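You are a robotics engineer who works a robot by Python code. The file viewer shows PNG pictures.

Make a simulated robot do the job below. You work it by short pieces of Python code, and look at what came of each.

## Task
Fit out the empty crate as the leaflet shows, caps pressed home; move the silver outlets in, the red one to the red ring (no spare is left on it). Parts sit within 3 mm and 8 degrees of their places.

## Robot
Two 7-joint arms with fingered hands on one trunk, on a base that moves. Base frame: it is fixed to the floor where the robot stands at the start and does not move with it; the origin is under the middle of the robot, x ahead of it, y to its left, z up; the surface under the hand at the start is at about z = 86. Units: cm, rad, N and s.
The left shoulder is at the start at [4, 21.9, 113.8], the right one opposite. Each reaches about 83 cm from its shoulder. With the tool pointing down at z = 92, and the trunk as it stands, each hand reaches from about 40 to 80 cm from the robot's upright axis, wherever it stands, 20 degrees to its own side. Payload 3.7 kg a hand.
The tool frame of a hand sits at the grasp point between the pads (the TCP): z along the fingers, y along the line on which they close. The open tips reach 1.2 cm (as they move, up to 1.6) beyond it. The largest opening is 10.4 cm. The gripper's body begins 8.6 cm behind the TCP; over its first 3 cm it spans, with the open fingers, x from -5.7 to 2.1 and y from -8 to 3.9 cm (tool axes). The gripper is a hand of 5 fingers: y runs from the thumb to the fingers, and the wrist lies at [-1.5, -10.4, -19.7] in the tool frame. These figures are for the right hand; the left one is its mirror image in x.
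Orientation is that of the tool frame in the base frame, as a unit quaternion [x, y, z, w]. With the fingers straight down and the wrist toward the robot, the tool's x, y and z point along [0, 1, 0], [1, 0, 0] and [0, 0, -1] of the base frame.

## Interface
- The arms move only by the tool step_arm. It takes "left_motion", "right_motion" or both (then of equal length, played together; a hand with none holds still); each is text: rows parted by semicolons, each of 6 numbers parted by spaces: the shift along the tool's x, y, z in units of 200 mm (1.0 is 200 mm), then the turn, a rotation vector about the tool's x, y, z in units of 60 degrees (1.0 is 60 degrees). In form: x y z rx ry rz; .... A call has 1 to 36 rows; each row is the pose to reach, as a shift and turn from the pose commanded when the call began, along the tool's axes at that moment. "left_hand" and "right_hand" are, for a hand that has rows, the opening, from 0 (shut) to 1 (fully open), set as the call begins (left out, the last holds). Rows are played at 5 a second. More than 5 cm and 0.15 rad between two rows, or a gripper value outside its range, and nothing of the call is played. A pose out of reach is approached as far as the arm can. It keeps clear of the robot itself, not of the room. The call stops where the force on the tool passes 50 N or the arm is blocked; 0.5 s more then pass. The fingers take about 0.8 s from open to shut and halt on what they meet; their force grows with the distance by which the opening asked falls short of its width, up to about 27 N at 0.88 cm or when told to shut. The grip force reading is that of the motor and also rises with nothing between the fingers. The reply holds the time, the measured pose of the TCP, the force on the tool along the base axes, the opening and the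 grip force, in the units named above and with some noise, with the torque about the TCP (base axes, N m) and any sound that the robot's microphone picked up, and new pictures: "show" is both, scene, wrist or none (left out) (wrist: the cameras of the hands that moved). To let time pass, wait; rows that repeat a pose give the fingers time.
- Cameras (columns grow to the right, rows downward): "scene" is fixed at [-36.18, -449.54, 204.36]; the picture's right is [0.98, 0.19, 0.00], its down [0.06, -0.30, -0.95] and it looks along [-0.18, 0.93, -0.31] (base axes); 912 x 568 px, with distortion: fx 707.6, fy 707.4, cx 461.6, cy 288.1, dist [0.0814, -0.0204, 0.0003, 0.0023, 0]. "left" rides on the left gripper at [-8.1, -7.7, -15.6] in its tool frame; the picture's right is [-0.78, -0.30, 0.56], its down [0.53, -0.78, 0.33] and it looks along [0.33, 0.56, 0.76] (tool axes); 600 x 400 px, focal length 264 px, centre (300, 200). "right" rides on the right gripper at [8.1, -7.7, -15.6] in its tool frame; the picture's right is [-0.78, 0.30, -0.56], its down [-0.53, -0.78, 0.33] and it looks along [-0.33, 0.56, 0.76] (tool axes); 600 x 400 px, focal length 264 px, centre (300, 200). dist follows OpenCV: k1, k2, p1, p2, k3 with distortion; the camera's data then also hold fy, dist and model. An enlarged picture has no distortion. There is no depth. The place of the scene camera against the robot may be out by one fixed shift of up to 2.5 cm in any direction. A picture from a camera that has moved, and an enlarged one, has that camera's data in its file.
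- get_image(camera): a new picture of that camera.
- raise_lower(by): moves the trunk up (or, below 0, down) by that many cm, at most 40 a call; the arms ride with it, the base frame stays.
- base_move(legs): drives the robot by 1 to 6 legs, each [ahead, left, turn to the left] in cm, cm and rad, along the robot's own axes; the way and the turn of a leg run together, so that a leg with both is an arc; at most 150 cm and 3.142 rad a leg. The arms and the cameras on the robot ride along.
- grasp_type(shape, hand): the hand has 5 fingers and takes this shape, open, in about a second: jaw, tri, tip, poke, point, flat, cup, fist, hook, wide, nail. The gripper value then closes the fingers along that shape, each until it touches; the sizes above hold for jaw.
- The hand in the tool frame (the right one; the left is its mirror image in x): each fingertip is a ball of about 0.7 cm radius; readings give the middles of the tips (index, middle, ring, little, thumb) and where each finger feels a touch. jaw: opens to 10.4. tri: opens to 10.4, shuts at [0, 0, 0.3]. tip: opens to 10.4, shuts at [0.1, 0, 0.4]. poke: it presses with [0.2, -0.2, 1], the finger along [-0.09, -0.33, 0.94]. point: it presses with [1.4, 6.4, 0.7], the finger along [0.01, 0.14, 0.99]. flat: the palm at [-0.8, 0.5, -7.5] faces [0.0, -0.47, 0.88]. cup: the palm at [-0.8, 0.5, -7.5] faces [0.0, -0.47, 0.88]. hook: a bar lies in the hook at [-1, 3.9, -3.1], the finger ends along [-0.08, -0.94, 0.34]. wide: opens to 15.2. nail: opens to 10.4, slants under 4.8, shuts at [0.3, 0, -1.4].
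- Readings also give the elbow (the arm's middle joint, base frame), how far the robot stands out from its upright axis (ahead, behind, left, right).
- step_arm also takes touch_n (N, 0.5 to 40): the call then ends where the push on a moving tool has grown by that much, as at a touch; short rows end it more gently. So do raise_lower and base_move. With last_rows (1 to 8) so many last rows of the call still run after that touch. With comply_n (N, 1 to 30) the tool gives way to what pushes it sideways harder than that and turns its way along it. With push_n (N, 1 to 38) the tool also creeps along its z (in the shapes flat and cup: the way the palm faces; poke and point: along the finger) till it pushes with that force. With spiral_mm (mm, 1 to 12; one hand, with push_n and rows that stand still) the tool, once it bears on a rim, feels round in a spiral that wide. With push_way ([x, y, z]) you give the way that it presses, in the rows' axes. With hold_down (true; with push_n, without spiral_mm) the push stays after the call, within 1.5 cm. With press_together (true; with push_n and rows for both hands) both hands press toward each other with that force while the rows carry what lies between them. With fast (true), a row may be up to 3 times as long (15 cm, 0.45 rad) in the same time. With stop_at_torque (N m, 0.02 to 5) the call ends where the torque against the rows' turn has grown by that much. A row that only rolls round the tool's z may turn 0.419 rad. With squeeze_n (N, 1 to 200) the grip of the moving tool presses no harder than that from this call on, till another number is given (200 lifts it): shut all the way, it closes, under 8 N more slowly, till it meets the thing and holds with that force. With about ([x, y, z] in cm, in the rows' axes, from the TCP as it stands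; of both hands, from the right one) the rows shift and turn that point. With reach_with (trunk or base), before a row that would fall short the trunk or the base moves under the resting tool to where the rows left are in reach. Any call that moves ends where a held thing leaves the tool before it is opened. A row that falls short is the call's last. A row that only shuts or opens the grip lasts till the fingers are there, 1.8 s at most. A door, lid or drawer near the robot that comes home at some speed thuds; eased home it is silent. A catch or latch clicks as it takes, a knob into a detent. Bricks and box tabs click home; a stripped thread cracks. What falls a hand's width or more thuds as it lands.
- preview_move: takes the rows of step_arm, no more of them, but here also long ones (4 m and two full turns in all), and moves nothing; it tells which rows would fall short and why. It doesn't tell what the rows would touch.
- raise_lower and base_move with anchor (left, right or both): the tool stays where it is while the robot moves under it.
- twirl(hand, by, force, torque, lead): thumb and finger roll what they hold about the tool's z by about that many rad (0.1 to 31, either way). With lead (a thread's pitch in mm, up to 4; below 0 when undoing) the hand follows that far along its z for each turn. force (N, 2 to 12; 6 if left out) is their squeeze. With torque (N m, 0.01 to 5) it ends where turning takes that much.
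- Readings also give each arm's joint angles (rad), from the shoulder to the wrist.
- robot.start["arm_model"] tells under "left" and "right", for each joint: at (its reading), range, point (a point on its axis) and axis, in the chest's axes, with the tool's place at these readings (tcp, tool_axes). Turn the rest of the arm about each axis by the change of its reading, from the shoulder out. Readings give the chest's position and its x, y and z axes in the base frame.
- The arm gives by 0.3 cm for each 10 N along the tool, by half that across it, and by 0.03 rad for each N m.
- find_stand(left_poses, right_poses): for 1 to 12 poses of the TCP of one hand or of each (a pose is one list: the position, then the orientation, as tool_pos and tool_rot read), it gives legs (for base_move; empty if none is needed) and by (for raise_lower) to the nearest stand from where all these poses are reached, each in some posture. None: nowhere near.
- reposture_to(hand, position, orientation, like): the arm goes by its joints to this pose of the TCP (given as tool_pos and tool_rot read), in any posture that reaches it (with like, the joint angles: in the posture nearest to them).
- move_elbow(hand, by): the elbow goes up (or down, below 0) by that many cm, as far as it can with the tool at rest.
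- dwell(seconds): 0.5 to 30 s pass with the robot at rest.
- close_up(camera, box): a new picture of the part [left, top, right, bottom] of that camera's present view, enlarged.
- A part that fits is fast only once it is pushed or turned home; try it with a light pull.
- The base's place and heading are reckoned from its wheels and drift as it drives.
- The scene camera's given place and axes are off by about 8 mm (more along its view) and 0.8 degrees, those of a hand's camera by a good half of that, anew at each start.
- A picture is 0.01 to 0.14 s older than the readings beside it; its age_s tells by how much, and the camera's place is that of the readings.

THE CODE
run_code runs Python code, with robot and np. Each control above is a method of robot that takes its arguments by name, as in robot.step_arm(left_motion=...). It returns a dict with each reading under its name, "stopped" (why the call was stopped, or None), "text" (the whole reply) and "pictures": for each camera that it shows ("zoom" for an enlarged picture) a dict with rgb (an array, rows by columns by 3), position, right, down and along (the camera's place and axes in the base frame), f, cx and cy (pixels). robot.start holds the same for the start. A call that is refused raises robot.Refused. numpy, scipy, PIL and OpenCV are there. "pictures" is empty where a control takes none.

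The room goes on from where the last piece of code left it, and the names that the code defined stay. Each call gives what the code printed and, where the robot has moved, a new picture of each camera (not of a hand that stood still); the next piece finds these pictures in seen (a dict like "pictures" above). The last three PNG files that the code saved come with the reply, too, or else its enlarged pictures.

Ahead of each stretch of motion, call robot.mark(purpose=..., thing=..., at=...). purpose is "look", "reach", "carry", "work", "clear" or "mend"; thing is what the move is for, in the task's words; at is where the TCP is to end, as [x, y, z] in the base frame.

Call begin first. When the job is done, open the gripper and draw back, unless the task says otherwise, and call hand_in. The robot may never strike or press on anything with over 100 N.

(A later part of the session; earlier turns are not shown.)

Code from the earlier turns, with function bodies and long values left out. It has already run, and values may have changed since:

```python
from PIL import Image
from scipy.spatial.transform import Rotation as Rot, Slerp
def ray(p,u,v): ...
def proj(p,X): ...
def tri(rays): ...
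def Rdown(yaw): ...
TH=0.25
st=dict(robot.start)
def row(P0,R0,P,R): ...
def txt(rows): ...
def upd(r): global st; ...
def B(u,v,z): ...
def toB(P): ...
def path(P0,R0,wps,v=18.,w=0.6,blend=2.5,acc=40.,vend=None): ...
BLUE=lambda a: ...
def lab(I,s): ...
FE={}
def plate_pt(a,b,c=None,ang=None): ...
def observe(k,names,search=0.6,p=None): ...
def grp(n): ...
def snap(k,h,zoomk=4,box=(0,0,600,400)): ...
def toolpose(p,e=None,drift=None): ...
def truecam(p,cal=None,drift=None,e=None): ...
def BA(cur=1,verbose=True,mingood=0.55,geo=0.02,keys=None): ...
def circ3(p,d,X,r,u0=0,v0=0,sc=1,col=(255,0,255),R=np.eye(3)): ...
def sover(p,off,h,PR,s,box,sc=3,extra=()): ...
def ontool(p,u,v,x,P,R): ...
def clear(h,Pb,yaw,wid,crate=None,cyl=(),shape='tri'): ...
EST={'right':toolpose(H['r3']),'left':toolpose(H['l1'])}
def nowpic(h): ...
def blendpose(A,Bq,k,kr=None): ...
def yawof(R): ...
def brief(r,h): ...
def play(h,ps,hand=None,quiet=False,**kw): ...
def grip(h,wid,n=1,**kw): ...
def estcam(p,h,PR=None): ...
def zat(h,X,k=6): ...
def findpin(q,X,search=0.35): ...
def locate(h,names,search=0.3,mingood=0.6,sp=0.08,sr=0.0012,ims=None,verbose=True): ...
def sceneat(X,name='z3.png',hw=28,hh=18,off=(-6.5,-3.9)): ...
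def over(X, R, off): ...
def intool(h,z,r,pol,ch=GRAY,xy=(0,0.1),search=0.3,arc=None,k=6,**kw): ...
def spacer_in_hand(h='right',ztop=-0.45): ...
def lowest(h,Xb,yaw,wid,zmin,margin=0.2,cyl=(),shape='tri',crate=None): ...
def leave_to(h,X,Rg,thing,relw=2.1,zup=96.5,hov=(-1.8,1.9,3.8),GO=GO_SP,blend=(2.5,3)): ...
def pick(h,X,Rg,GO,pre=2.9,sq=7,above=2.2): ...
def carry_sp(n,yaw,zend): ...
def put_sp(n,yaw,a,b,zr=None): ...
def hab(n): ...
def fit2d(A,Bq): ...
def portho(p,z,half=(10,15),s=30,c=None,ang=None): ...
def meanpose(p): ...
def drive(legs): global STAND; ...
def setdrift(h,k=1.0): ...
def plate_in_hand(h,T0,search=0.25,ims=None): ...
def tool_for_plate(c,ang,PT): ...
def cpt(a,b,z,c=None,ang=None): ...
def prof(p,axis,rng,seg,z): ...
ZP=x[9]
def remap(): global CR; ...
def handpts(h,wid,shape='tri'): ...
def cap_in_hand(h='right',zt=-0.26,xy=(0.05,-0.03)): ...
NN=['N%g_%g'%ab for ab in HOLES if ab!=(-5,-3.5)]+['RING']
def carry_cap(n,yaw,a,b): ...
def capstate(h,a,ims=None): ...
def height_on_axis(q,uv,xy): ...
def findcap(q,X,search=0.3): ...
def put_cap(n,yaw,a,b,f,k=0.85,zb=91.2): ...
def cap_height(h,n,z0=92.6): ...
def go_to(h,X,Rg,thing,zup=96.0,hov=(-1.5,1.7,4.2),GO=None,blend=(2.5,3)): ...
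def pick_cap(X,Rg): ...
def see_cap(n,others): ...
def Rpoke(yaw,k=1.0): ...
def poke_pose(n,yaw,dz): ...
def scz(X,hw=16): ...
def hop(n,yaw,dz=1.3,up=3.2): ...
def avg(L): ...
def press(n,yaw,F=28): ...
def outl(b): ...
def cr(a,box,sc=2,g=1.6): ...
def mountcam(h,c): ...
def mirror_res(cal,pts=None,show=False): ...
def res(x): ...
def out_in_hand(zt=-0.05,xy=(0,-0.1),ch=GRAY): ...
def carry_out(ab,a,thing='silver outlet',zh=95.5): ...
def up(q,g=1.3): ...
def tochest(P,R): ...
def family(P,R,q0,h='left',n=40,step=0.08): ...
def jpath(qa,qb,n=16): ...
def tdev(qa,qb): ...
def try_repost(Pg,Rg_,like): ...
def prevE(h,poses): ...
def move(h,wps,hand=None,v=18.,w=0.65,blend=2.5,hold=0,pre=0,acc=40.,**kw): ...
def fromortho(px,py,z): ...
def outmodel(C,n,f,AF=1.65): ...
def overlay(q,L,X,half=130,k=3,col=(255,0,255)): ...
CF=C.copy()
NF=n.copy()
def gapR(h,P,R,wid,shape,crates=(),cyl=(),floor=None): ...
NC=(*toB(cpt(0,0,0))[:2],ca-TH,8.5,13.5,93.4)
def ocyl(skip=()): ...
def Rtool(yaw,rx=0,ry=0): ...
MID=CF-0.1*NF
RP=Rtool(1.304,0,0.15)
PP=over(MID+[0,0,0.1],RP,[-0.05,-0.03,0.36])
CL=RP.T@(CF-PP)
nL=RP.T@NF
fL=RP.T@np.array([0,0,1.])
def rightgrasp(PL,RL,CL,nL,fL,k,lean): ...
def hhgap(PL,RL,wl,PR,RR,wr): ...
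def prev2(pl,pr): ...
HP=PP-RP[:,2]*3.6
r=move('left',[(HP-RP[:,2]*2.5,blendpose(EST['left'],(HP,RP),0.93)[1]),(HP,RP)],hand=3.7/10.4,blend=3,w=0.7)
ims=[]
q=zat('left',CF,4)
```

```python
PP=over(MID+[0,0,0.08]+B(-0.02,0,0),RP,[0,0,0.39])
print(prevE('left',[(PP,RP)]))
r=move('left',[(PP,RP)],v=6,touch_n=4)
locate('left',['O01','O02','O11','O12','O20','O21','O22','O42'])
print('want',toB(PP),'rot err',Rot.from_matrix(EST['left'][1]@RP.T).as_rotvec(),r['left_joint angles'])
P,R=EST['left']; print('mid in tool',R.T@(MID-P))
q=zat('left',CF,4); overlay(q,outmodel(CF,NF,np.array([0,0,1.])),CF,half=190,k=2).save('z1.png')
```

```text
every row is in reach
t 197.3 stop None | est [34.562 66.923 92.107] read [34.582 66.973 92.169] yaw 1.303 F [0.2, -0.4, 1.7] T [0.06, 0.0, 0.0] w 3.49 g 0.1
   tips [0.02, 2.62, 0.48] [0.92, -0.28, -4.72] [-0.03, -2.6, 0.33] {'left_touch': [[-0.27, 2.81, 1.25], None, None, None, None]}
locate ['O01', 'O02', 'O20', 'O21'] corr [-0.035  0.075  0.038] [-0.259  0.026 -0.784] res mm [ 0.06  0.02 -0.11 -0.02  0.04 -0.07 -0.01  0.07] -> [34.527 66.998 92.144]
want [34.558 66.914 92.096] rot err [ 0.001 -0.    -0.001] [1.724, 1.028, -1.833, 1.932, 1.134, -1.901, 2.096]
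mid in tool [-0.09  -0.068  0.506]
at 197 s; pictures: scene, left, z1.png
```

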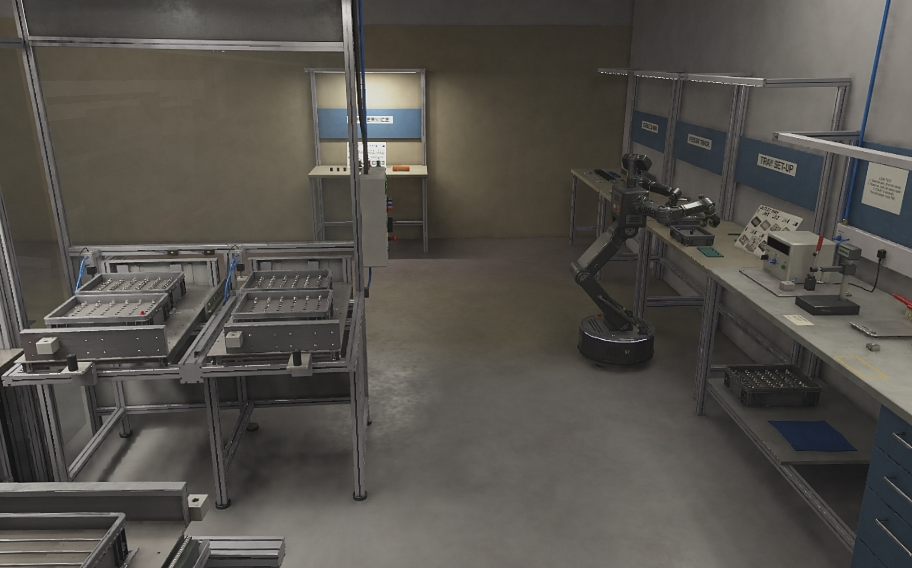

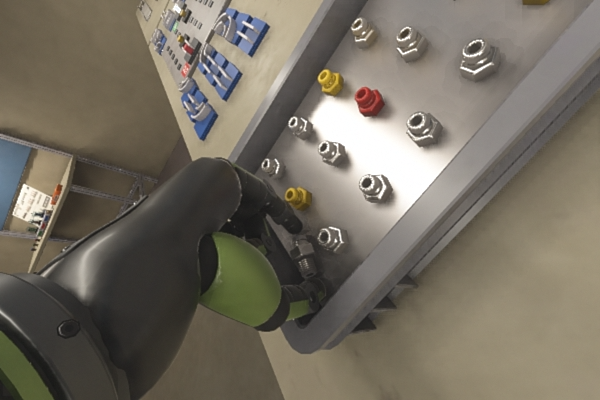

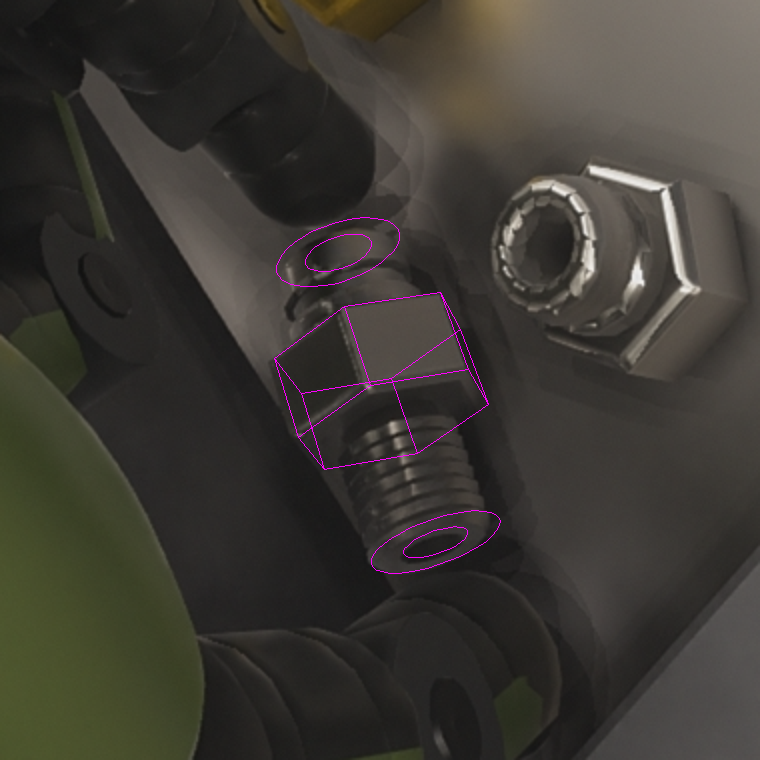

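```python
P,R=EST['left']
r=play('left',[(P+[0,0,0.07],R)]*2,hand=0,squeeze_n=6)
q=zat('left',CF,4); overlay(q,outmodel(CF,NF,np.array([0,0,1.])),CF,half=190,k=2).save('z1.png')
```

```text
t 199.1 stop None | est [34.541 66.995 92.214] read [34.621 66.98  92.21 ] yaw 1.303 F [0.2, 0.5, 1.1] T [-0.02, 0.0, 0.0] w 2.69 g 6.1
   tips [-0.05, 1.87, 0.42] [0.75, -0.3, -5.79] [-0.05, -2.22, 0.35] {'left_touch': [[0.05, 1.39, 0.36], None, None, None, [0.01, -1.58, 0.33]]}
at 199 s; pictures: scene, left, z1.png
```

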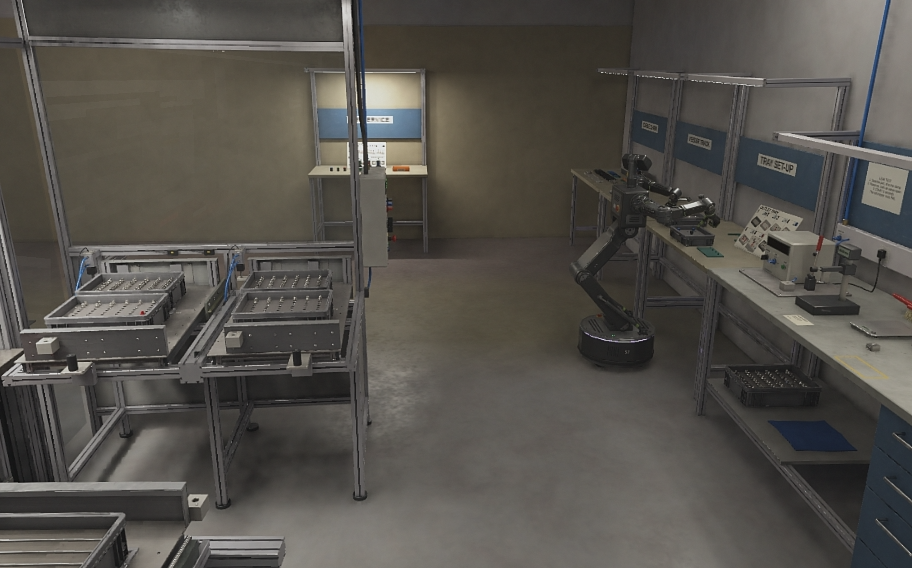

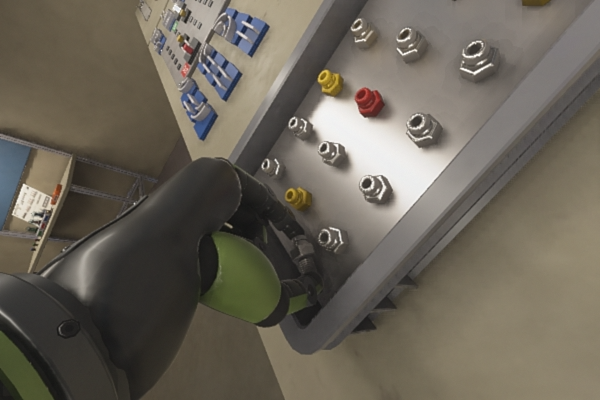

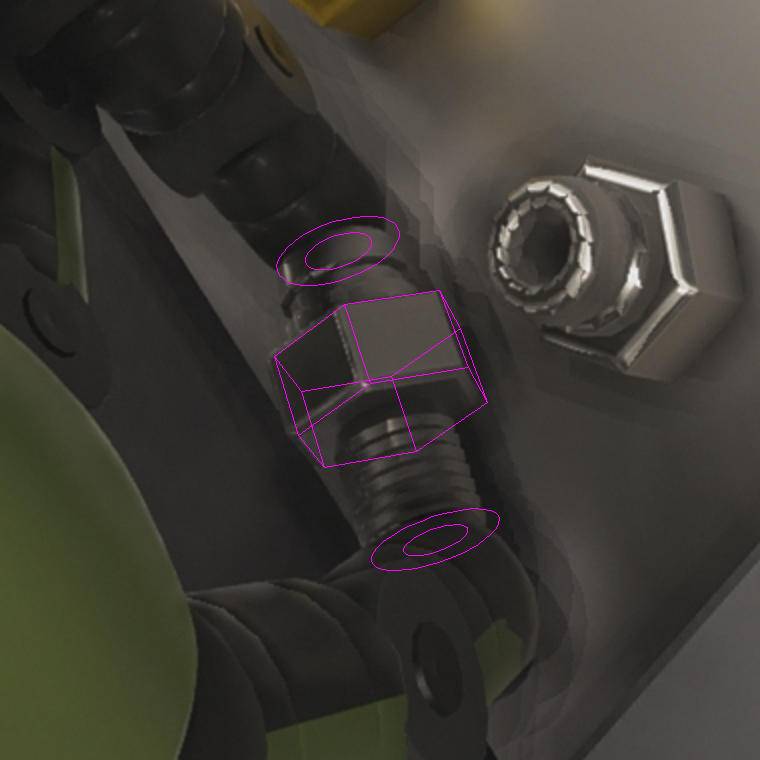

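```python
P,R=EST['left']; CL=R.T@(CF-P); nL=R.T@NF; fL=R.T@np.array([0,0,1.]); print(CL,nL,fL)
def inhandview(hh,C_,n_,f_,half=170,k=2,zk=4):
    P,R=EST[hh]; X=P+R@C_; q=zat(hh,X,zk); return overlay(q,outmodel(X,R@n_,R@f_),X,half=half,k=k),q
r=move('left',[(P-R[:,2]*3.5,R)],v=8)
a,qa=inhandview('left',CL,nL,fL); b,qb=inhandview('left',CL,nL,fL)
I=Image.new('RGB',(1360,680)); I.paste(a,(0,0)); I.paste(b,(680,0)); I.save('z1.png')
```

```text
[-0.086  0.03   0.577] [0.001 1.    0.002] [ 0.149  0.002 -0.989]
t 200.3 stop None | est [35.057 66.831 95.678] read [35.138 66.715 95.694] yaw 1.302 F [0.4, -0.6, 0.2] T [-0.02, 0.03, 0.0] w 2.69 g 6.0
   tips [-0.05, 1.87, 0.42] [0.88, -0.12, -5.79] [-0.05, -2.22, 0.35] {'left_touch': [[0.03, 1.35, 0.37], None, None, None, [-0.09, -1.61, 0.31]]}
at 200 s; pictures: scene, left, z1.png
```

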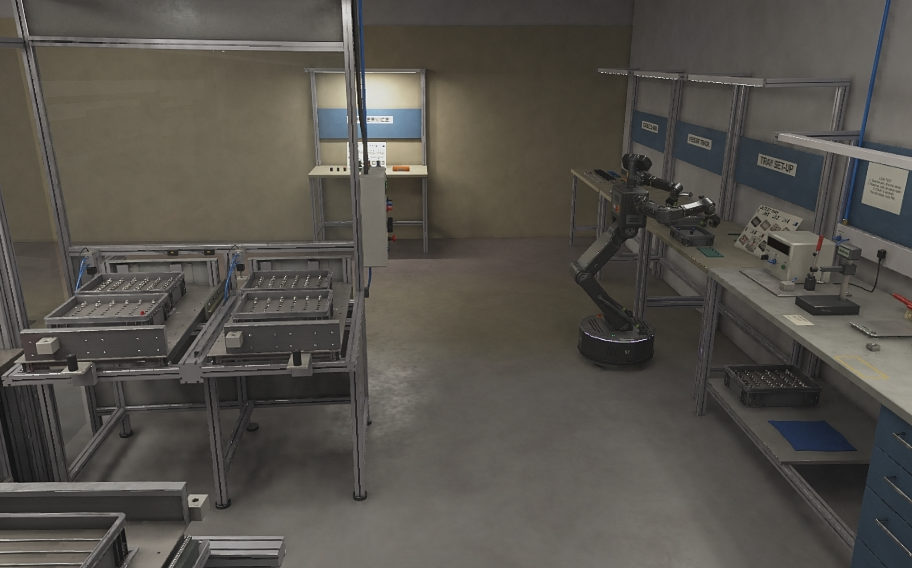

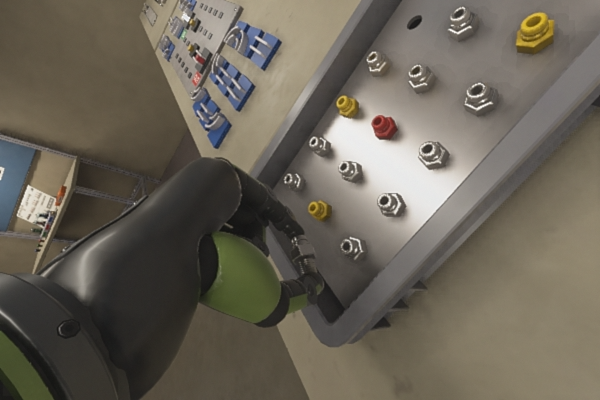

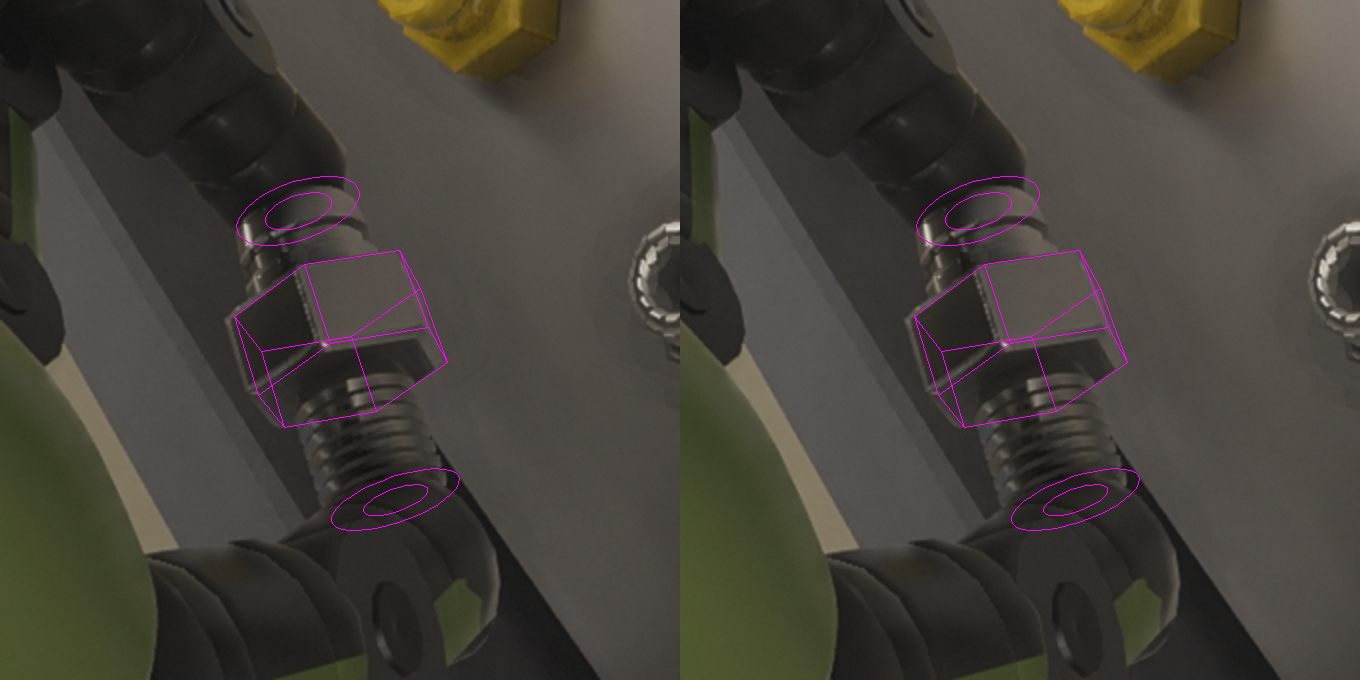

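```python
def resample(P0,R0,ps,n):
    ps=list(ps); return ps+[ps[-1]]*(n-len(ps))
def play2(pl,pr,hl=None,hr=None,quiet=False,**kw):
    n=max(len(pl),len(pr)); a={}; PS={'left':list(pl)+[pl[-1]]*(n-len(pl)),'right':list(pr)+[pr[-1]]*(n-len(pr))}
    t_=prev2(PS['left'],PS['right'])
    if not t_.startswith('every'): raise RuntimeError(t_)
    for hh in PS: P0,R0=EST[hh]; a[hh+'_motion']=txt([row(P0,R0,P,R) for P,R in PS[hh]])
    if hl is not None: a['left_hand']=float(hl)
    if hr is not None: a['right_hand']=float(hr)
    r=upd(robot.step_arm(**a,**kw))
    for hh in PS:
        M=meanpose(nowpic(hh)); L=np.linalg.norm(PS[hh][-1][0]-EST[hh][0])
        if r['stopped'] or np.linalg.norm(M[0]-PS[hh][-1][0])>0.45: EST[hh]=M
        else: EST[hh]=blendpose(PS[hh][-1],M,0.5 if L>8 else 0.15,0.5 if L>8 else 0.3)
        if not quiet: brief(r,hh)
    return r
CL=CL+[0.03,-0.02,0.0]
RL=Rtool(-1.3,-1.15,0); PL=B(36,30,101); PR,RR=rightgrasp(PL,RL,CL,nL,fL,5,0.2)
P0,R0=EST['left']
pl=path(P0,R0,[(P0+B(0.8,0,3.0),R0),(B(40,52,101),Rtool(-0.35,-0.2,0)),(PL,RL)],v=18,w=0.65,blend=(2.5,12),acc=25)
pr=path(*EST['right'],[(PR-RR[:,2]*5.5,RR)],v=10,w=0.4,acc=20)
pr=[EST['right']]*max(0,len(pl)-len(pr))+pr
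print(len(pl),len(pr))
robot.mark(purpose='mend',thing='fallen silver outlet',at=list(PL))
r=play2(pl,pr,hr=2.8/10.4)
print(r['left_joint angles'],r['right_joint angles'],toB(np.array(r['left_elbow'])))
a,qa=inhandview('left',CL,nL,fL)
P,R=EST['left']; X=P+R@CL; qb=zat('right',X,4); b=overlay(qb,outmodel(X,R@nL,R@fL),X,half=170,k=2)
I=Image.new('RGB',(1360,680)); I.paste(a,(0,0)); I.paste(b,(680,0)); I.save('z1.png')
```

```text
31 31
t 207.7 stop None | est [ 36.104  29.947 101.065] read [ 36.209  29.894 101.13 ] yaw -1.284 F [-0.5, -0.2, -0.5] T [-0.03, -0.04, -0.01] w 2.73 g 6.1
   tips [-0.05, 1.87, 0.42] [0.88, -0.12, -5.79] [-0.13, -2.07, 0.23] {'left_touch': [[0.07, 1.41, 0.37], None, None, None, [-0.11, -1.61, 0.35]]}
t 207.7 stop None | est [ 37.44   26.415 105.503] read [ 37.423  26.483 105.468] yaw 0.611 F [-0.9, -0.3, 0.6] T [-0.01, -0.01, 0.02] w 2.85 g 0.0
   tips [0.14, 2.04, 0.4] [-0.82, -0.38, -4.62] [0.03, -2.22, 0.25] {'left_touch': [[0.07, 1.41, 0.37], None, None, None, [-0.11, -1.61, 0.35]]}
[0.852, 0.857, -1.124, 1.911, 0.065, 0.405, 1.091] [2.005, 0.831, -1.941, 1.902, -0.991, 0.497, -2.787] [ 12.651  74.444 100.01 ]
at 208 s; pictures: scene, right, left, z1.png
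```

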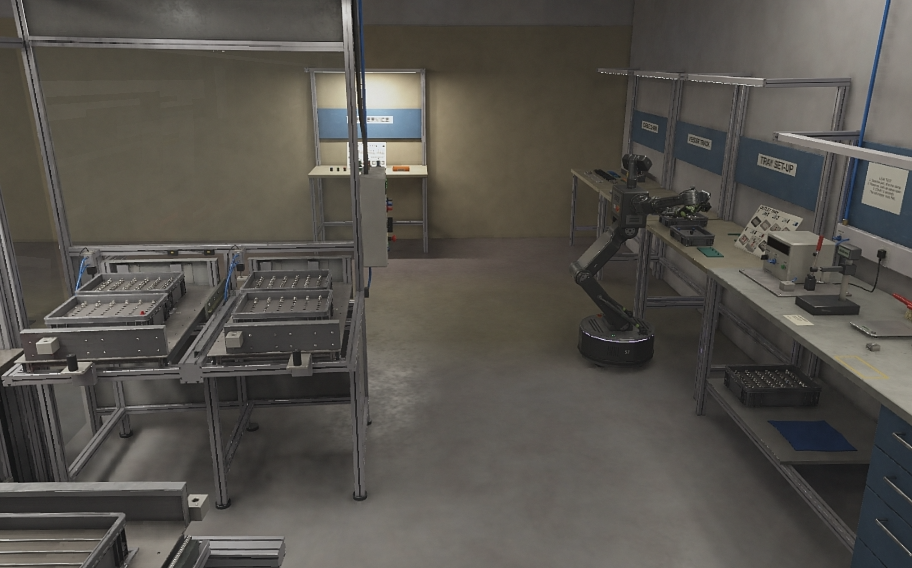

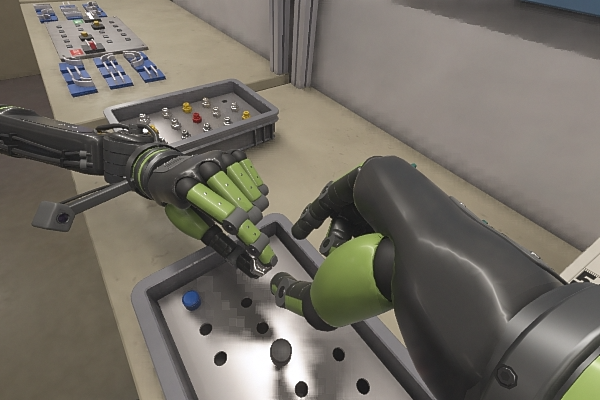

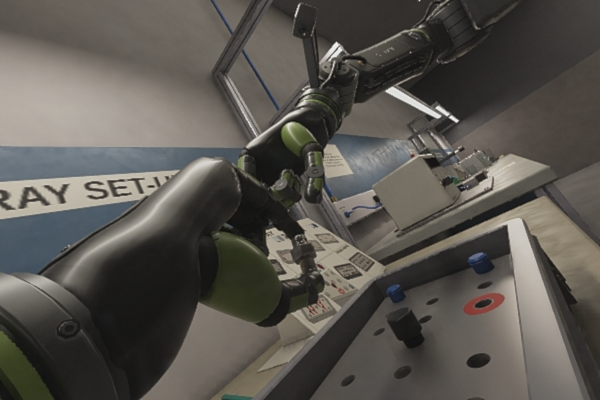

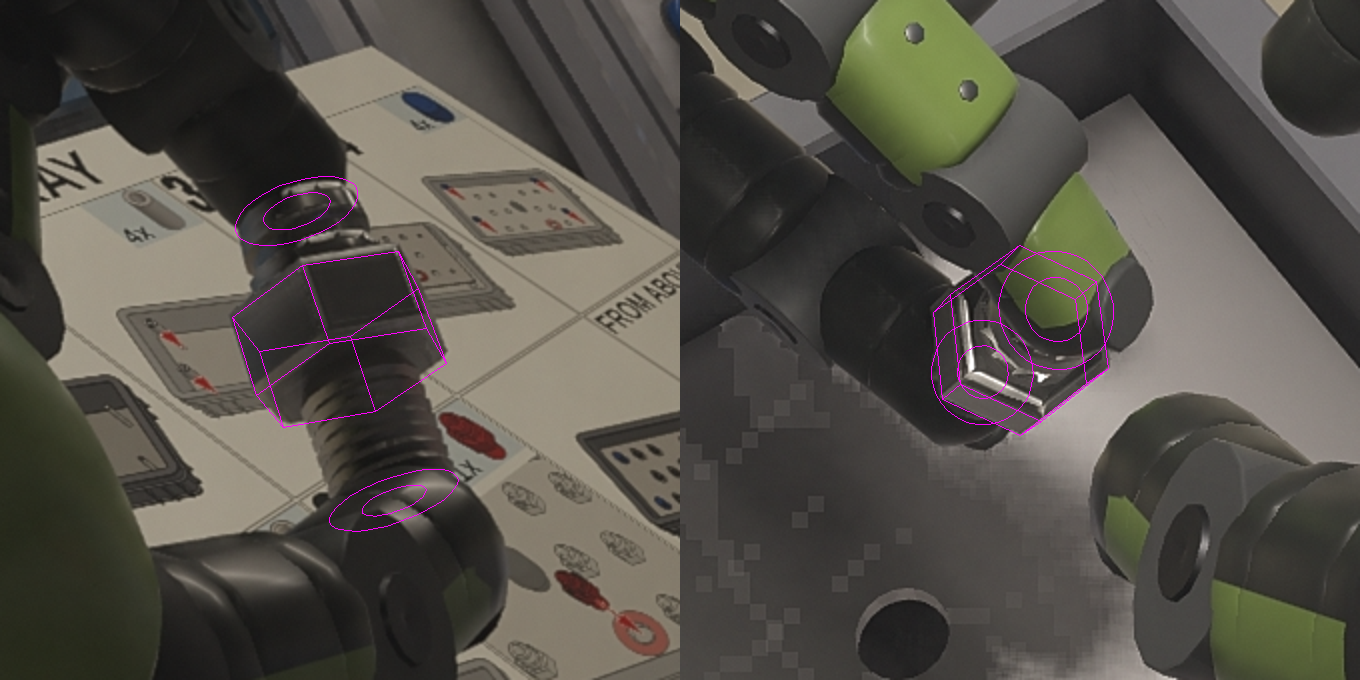

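```python
e0=EST['right']; locate('right',NN)
print('right corr',toB(EST['right'][0]-e0[0]))
P,R=EST['left']; X=P+R@CL; qb=zat('right',X,5); b=overlay(qb,outmodel(X,R@nL,R@fL),X,half=150,k=3); b.save('z1.png')
e0=EST['left']; locate('left',NN); print('left corr',toB(EST['left'][0]-e0[0]))
P,R=EST['left']; X=P+R@CL; b=overlay(qb,outmodel(X,R@nL,R@fL),X,half=150,k=3); b.save('z2.png')
PR,RR=rightgrasp(P,R,CL,nL,fL,5,0.2)
print([hhgap(P,R,2.75,PR-RR[:,2]*s,RR,2.85)[0] for s in np.arange(0,5,0.5)])
```

```text
locate ['N-5_7', 'N-5_3.5', 'N0_7', 'N0_3.5', 'N0_-3.5', 'N5_-3.5', 'N5_-7'] corr [-0.111  0.074  0.048] [ 0.448  0.724 -2.932] res mm [ 0.01 -0.04 -0.   -0.04  0.03 -0.05 -0.   -0.01 -0.04  0.02 -0.01  0.03 -0.01  0.08] -> [ 37.329  26.489 105.55 ]
right corr [-0.111  0.074  0.048]
locate ['N-5_3.5', 'N-5_-7', 'N0_3.5', 'N0_-3.5', 'N0_-7', 'N5_3.5', 'N5_-3.5', 'N5_-7', 'RING'] corr [-0.018 -0.044  0.116] [-0.362  1.738 -0.556] res mm [-0.06 -0.05 -0.01 -0.08 -0.04  0.01 -0.02 -0.    0.02 -0.03 -0.01  0.05  0.03  0.03  0.07  0.04  0.03  0.01] -> [ 36.086  29.904 101.181]
left corr [-0.018 -0.044  0.116]
[np.float64(0.74), np.float64(1.06), np.float64(0.93), np.float64(0.8), np.float64(0.74), np.float64(0.79), np.float64(0.93), np.float64(1.16), np.float64(1.45), np.float64(1.79)]
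at 208 s; pictures: z1.png, z2.png
```

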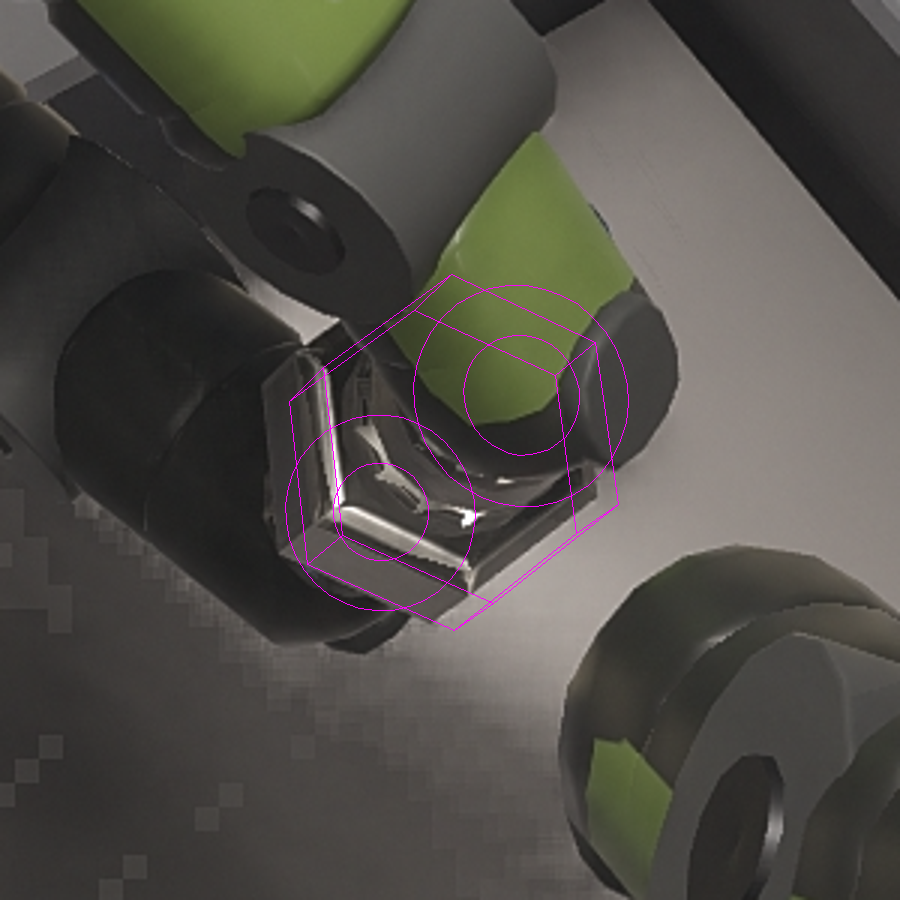

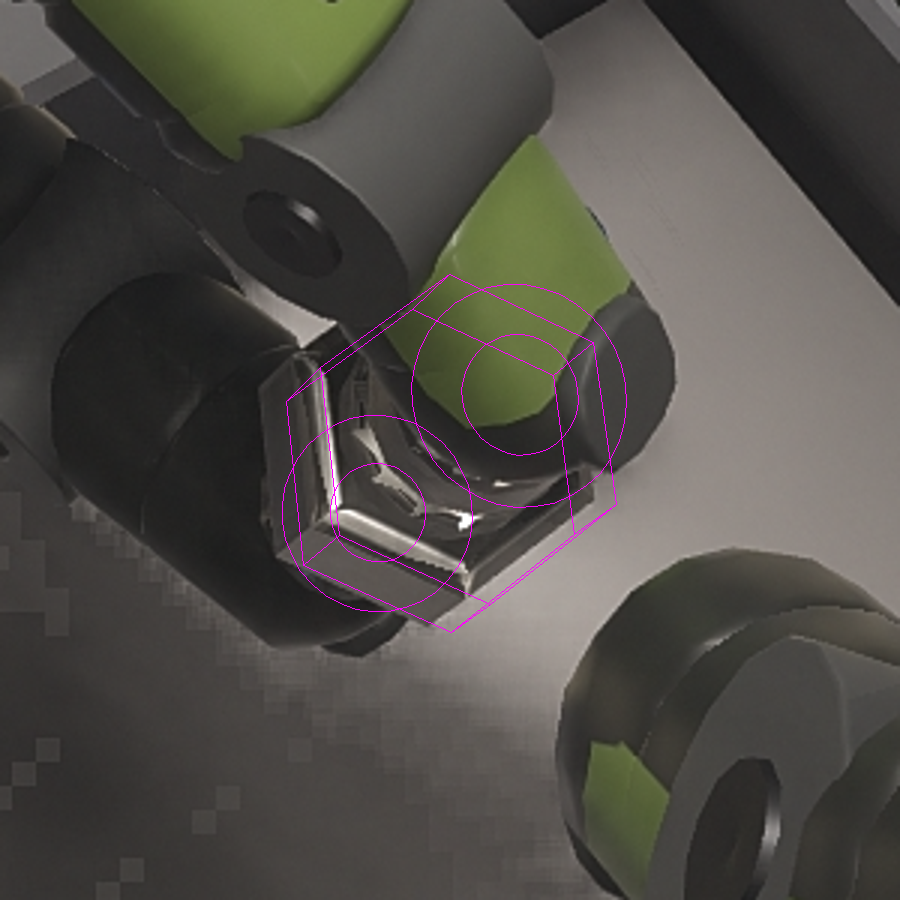

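```python
P,R=EST['left']; X=P+R@CL; qa=zat('left',X,4)
ua=proj(qa,X)+[0.5,-0.5]; ub=proj(qb,X)+np.array([-23,-8])/3
X2,e=tri([ray(qa,*ua),ray(qb,*ub)]); print(R.T@(X2-P),e)
CL=R.T@(X2-P)
def rightgrasp(PL,RL,CL,nL,fL,k,lean,up=0.08):
    C=PL+RL@CL; n=RL@nL; f=Rot.from_rotvec(n*k*np.pi/3).as_matrix()@(RL@fL)
    z=-n; y=f-n*(f@n); y/=np.linalg.norm(y); R=np.c_[np.cross(y,z),y,z]@Rot.from_rotvec([0,lean,0]).as_matrix()
    return over(C+n*up,R,[0.08,-0.09,0.34]),R
PR,RR=rightgrasp(P,R,CL,nL,fL,5,0.2)
robot.mark(purpose='mend',thing='fallen silver outlet',at=list(PR))
r=move('right',[(PR,RR)],v=6,touch_n=3)
locate('right',NN); Pr,Rr=EST['right']; print('hex in right tool',Rr.T@(X2-Pr))
a,qa=inhandview('left',CL,nL,fL); qb=zat('right',X2,4); b=overlay(qb,outmodel(X2,R@nL,R@fL),X2,half=170,k=2)
I=Image.new('RGB',(1360,680)); I.paste(a,(0,0)); I.paste(b,(680,0)); I.save('z1.png')
```

```text
[-0.117 -0.036  0.458] [0.013823767693074055, 0.01382376769305446]
t 210.3 stop None | est [ 36.304  29.257 101.301] read [ 36.412  29.161 101.41 ] yaw 0.619 F [-0.4, 0.0, 0.2] T [0.01, -0.01, -0.01] w 2.85 g 0.0
   tips [0.14, 2.04, 0.4] [-0.82, -0.38, -4.62] [0.03, -2.22, 0.25] {'left_touch': [[-0.03, 1.37, 0.32], None, None, None, [0.05, -1.65, 0.23]]}
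locate ['N-5_7', 'N-5_3.5', 'N0_7', 'N0_3.5', 'N5_7', 'N5_-3.5'] corr [ 0.082 -0.043  0.108] [ 0.074 -0.299  0.144] res mm [-0.01  0.01  0.02  0.02 -0.   -0.02  0.    0.    0.   -0.05  0.01  0.02] -> [ 36.386  29.214 101.409]
hex in right tool [ 0.086 -0.156  0.577]
at 210 s; pictures: scene, right, z1.png
```

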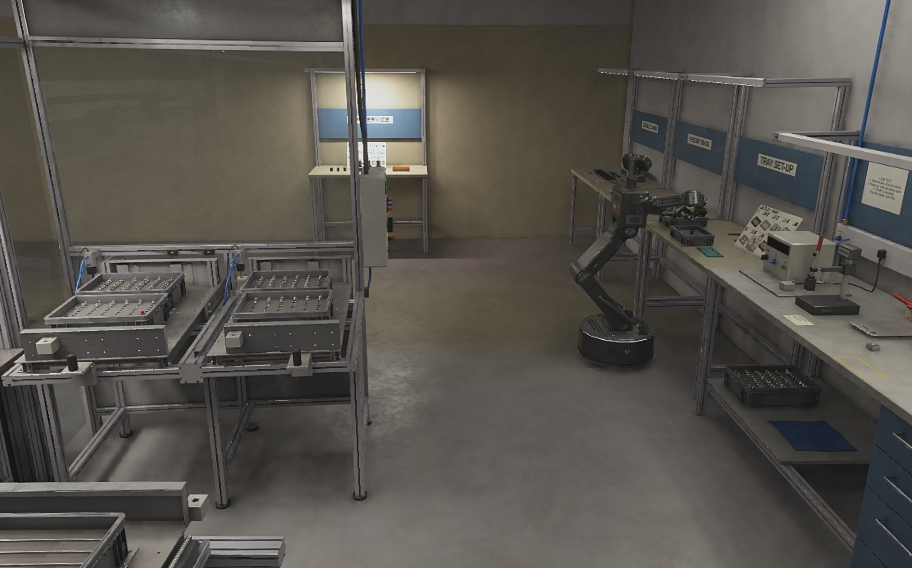

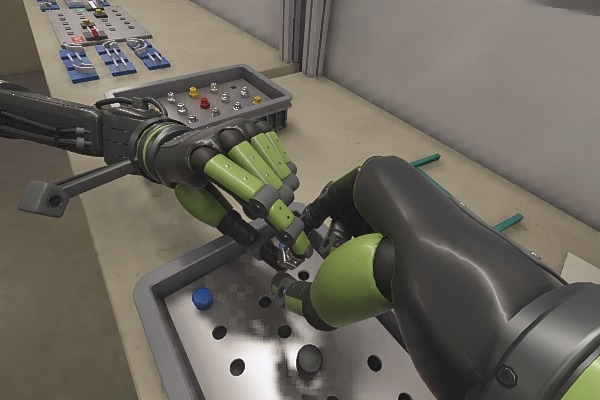

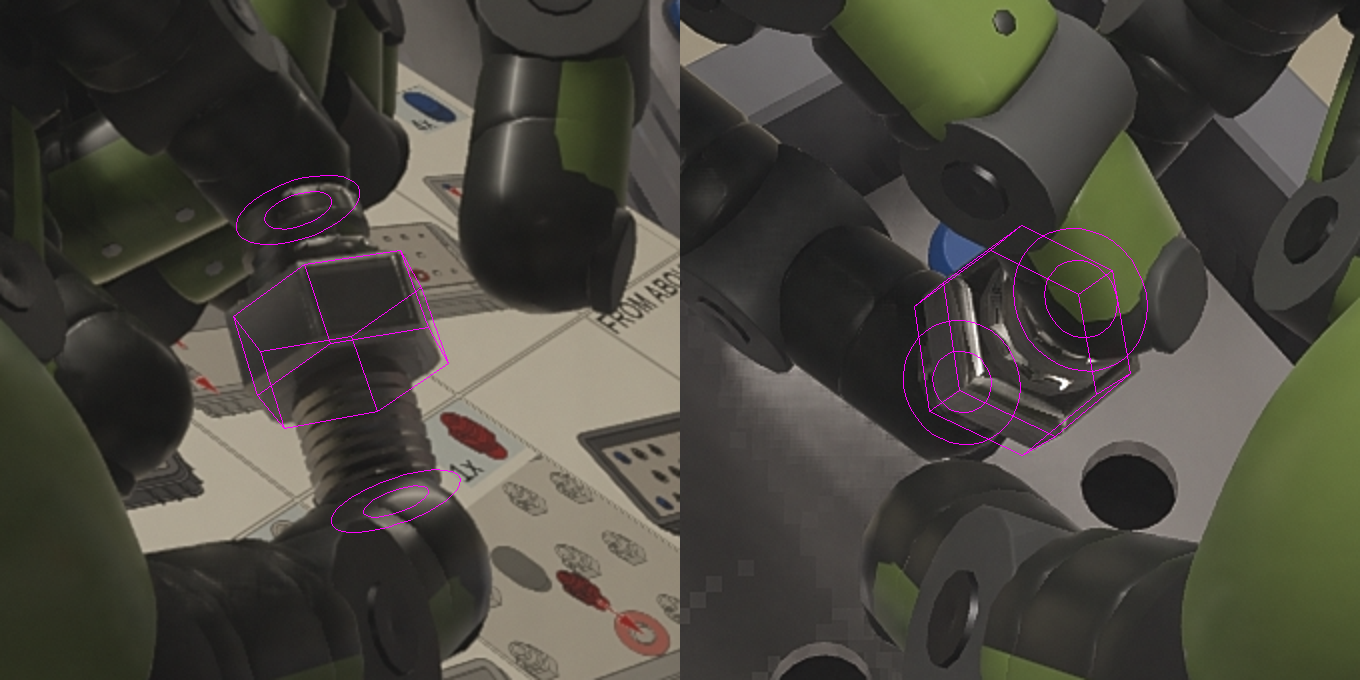

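```python
Pr,Rr=EST['right']; T=Pr+Rr@np.array([0.01,-0.04,0.19])
r=play('right',[(T,Rr)]*2,quiet=True)
r=grip('right',0,squeeze_n=6)
print(r['left_contact_force'],r['left_grip_width'])
locate('right',NN); Pr,Rr=EST['right']; print('hex in right tool',Rr.T@(X2-Pr))
a,qa=inhandview('left',CL,nL,fL); qb=zat('right',X2,4); b=overlay(qb,outmodel(X2,R@nL,R@fL),X2,half=170,k=2)
I=Image.new('RGB',(1360,680)); I.paste(a,(0,0)); I.paste(b,(680,0)); I.save('z1.png')
```

```text
t 212.3 stop None | est [ 36.316  29.281 101.272] read [ 36.348  29.249 101.311] yaw 0.620 F [-0.9, 0.8, 0.5] T [0.02, -0.01, 0.01] w 1.44 g 6.0
   tips [0.05, 1.33, 0.43] [-0.86, -0.32, -5.29] [0.0, -1.55, 0.31] {'left_mean force': [0.22, -0.35, -0.11], 'left_touch': [[0.04, 1.4, 0.4], None, None, None, [-0.09, -1.58, 0.25]], 'right_mean force': [-0.09, 0.24, 0.07], 'right_touch': [[0.03, 0.83, 0.38], None, None, None, [0.0, -0.96, 0.29]]}
[-0.5, -0.7, -0.4] 2.79
locate ['N-5_7', 'N-5_3.5', 'N0_7', 'N0_3.5', 'N5_-3.5'] corr [-0.006 -0.019  0.017] [ 0.063  0.143 -0.819] res mm [ 0.01 -0.02 -0.   -0.01  0.01 -0.03 -0.01 -0.   -0.    0.06] -> [ 36.31   29.261 101.289]
hex in right tool [ 0.082 -0.105  0.437]
at 212 s; pictures: scene, right, z1.png
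```

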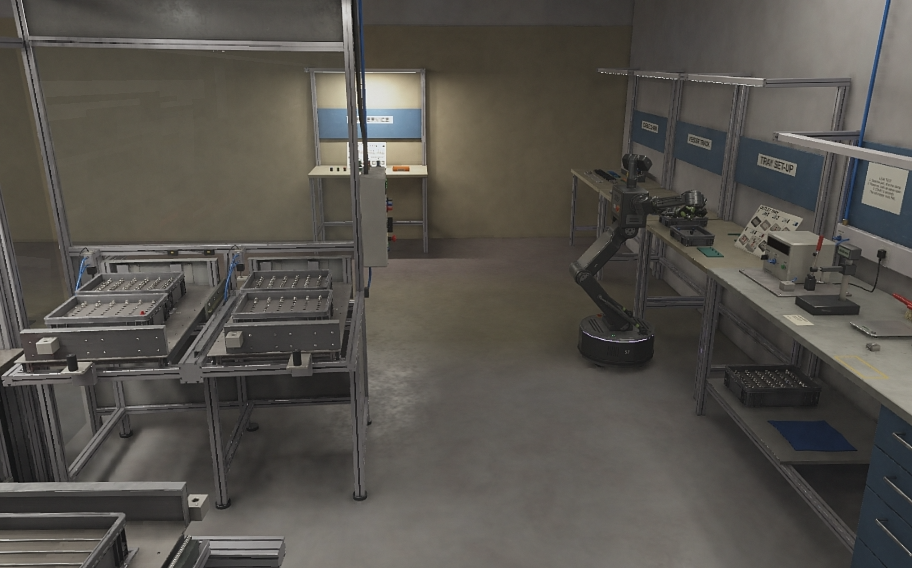

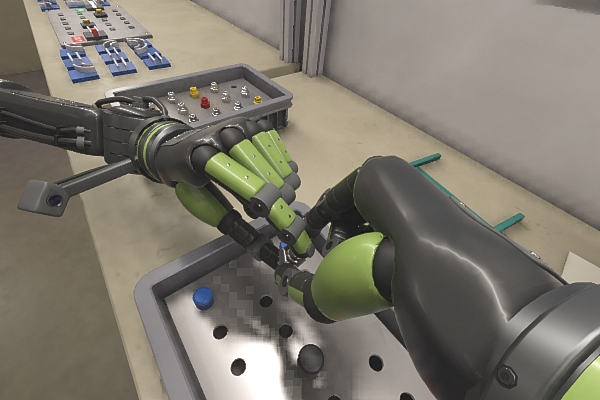

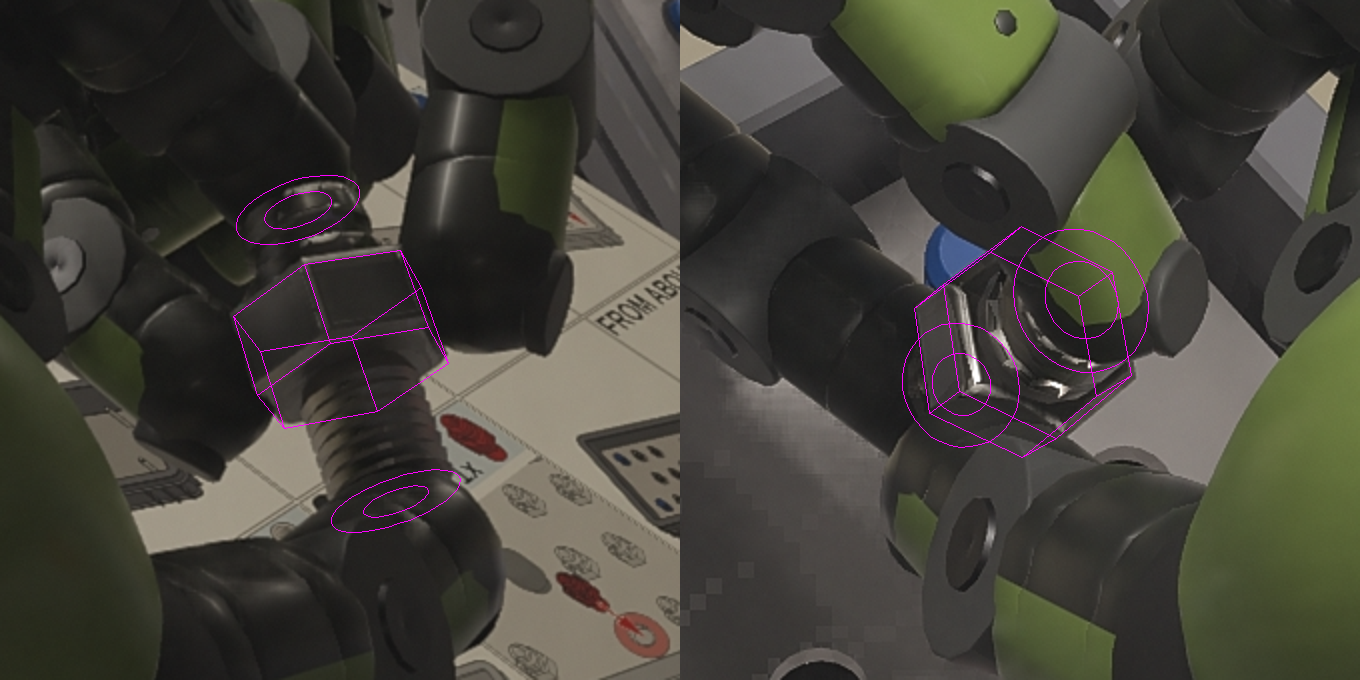

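```python
Pl,Rl=EST['left']; Pr,Rr=EST['right']
CRt=Rr.T@(X2-Pr)+[0,0.02,0]; nR=Rr.T@(Rl@nL); fR=Rr.T@(Rl@fL); print(CRt,nR)
def upright(nT,yaw):
    R=Rdown(TH+yaw); a=R@nT; ax=np.cross(a,[0,0,1.]); s=np.linalg.norm(ax)
    return Rot.from_rotvec(ax/max(s,1e-9)*np.arcsin(s)).as_matrix()@R
RT=upright(nR,0.6); HX=cpt(5,-7,ZP); T=over(HX+[0,0,2.35],RT,CRt)
CAPC=[(*toB(cpt(a_,b_,0))[:2],0.95,92.55) for a_ in(-6.5,6.5) for b_ in(-11.5,11.5)]; KNOB=[(*toB(cpt(0,0,0))[:2],1.1,93.25)]
print([ (k,toB(FE[k][0])) for k in FE if k[0] not in 'ON'][:12])
print(gapR('right',over(HX+[0,0,0.9],RT,CRt),RT,2.3,'tip',[NC],CAPC+KNOB,ZP))
pl=[(Pl,Rl)]*3+path(Pl,Rl,[(Pl-Rl[:,2]*7,Rl)],v=10,acc=25)
pr=[(Pr,Rr)]*7+path(Pr,Rr,[(T+[0,0,4.0],RT),(T,RT)],v=12,w=0.5,blend=3,acc=20)
print(len(pl),len(pr),prev2(pl+[pl[-1]]*(len(pr)-len(pl)),pr))
```

```text
[ 0.082 -0.085  0.437] [ 0.2    0.002 -0.98 ]
[('S1', array([37.062,  0.248, 90.283])), ('S2', array([35.681, -3.176, 90.284])), ('S3', array([37.297, -8.217, 90.286])), ('S4', array([ 32.994, -13.232,  90.283])), ('PFL', array([39.896, 34.905, 91.99 ])), ('PNL', array([29.896, 34.932, 91.99 ])), ('PNR', array([29.839, 13.932, 91.99 ])), ('PFR', array([39.839, 13.905, 91.99 ])), ('C1', array([39.355,  3.961, 88.305])), ('C2', array([33.325,  3.016, 88.304])), ('C3', array([33.836, -8.716, 88.302])), ('C4', array([ 36.868, -12.342,  88.303]))]
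{'wu': 0.33, 'wv': 2.77, 'cyl': 2.14, 'fl': 0.24}
10 19 every row is in reach
at 212 s; pictures: scene
```

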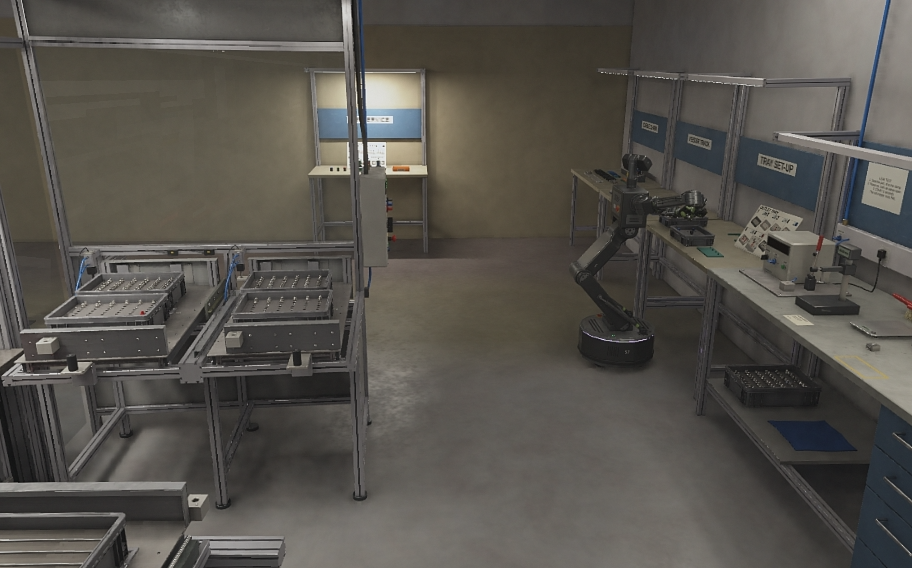

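```python
CAPC=[(*toB(cpt(a_,b_,0))[:2],0.95,92.55) for a_ in(-5,5) for b_ in(-10.5,10.5)]
print(gapR('right',over(HX+[0,0,0.9],RT,CRt),RT,2.3,'tip',[NC],CAPC+KNOB,ZP))
robot.mark(purpose='mend',thing='fallen silver outlet',at=list(T))
r=grip('left',3.6,n=2); print(r['right_grip_width'],r['right_grasp_force'])
assert r['left_grip_width']>3.2 and 'left_touch' not in r and r['right_grip_width']>1.3
pl=path(*EST['left'],[(Pl-Rl[:,2]*7,Rl)],v=10,acc=25)
pr=[EST['right']]*4+path(*EST['right'],[(T+[0,0,4.0],RT),(T,RT)],v=12,w=0.5,blend=3,acc=20)
r=play2(pl,pr)
locate('right',NN); locate('left',NN)
Pr,Rr=EST['right']; X=Pr+Rr@CRt; M=outmodel(X,Rr@nR,Rr@fR,1.7)+[HX+0.67*np.c_[np.cos(np.linspace(0,6.3,40)),np.sin(np.linspace(0,6.3,40)),np.zeros(40)]]
qa=zat('left',X-[0,0,0.8],6); qb=zat('right',X-[0,0,0.8],4)
I=Image.new('RGB',(1500,780)); I.paste(overlay(qa,M,X-[0,0,0.8],half=130,k=3),(0,0)); I.paste(overlay(qb,M,X-[0,0,0.8],half=180,k=2),(780,0)); I.save('z1.png')
```

```text
{'wu': 0.33, 'wv': 2.77, 'cyl': 0.89, 'fl': 0.24}
t 213.8 stop None | est [ 36.09   29.909 101.164] read [ 36.11   29.937 101.069] yaw -1.285 F [0.2, -1.0, -0.6] T [0.01, 0.0, 0.02] w 3.62 g 0.1
   tips [-0.02, 2.53, 0.5] [0.89, -0.35, -4.8] [-0.11, -2.44, 0.33] {'left_mean force': [-0.1, -0.18, 0.27], 'right_mean force': [0.06, 0.14, 0.06], 'right_touch': [[0.16, 0.87, 0.44], None, None, None, [0.03, -0.9, 0.24]]}
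1.44 6.5
t 217.5 stop None | est [ 34.391  36.059 104.003] read [ 34.491  36.039 103.83 ] yaw -1.284 F [0.4, 0.2, 0.6] T [0.0, -0.02, -0.02] w 3.63 g 0.0
   tips [-0.02, 2.53, 0.5] [0.86, -0.41, -4.69] [-0.11, -2.44, 0.33] {'right_touch': [[0.15, 0.83, 0.38], None, None, None, [-0.02, -0.93, 0.35]]}
t 217.5 stop None | est [40.061 17.39  93.47 ] read [40.171 17.449 93.325] yaw 0.606 F [0.0, -0.2, 0.1] T [-0.03, -0.02, 0.01] w 1.44 g 6.0
   tips [0.05, 1.33, 0.43] [-0.78, -0.24, -5.96] [0.0, -1.55, 0.31] {'right_touch': [[0.15, 0.83, 0.38], None, None, None, [-0.02, -0.93, 0.35]]}
locate ['N-5_7', 'N-5_3.5', 'N-5_-7', 'N0_7', 'N0_3.5', 'N0_-3.5', 'N0_-7', 'N5_7', 'N5_3.5', 'N5_-3.5', 'RING'] corr [-0.018 -0.037 -0.062] [-0.399 -0.133 -0.114] res mm [ 0.01  0.01 -0.01  0.01 -0.03  0.02 -0.01  0.01 -0.01  0.   -0.01 -0.01  0.01  0.01  0.    0.02  0.    0.    0.02 -0.01  0.02 -0.05] -> [40.043 17.353 93.408]
locate ['N-5_7', 'N-5_3.5', 'N-5_-7', 'N0_7', 'N0_3.5', 'N0_-3.5', 'N0_-7', 'N5_3.5', 'N5_-3.5', 'N5_-7', 'RING'] corr [ 0.008  0.031 -0.034] [ 0.117  0.703 -0.994] res mm [-0.04 -0.   -0.03 -0.02 -0.   -0.05 -0.02  0.02 -0.02  0.01 -0.02 -0.01  0.01 -0.02  0.01  0.03  0.05  0.01  0.02  0.    0.05  0.04] -> [ 34.399  36.089 103.97 ]
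at 218 s; pictures: scene, right, left, z1.png
```

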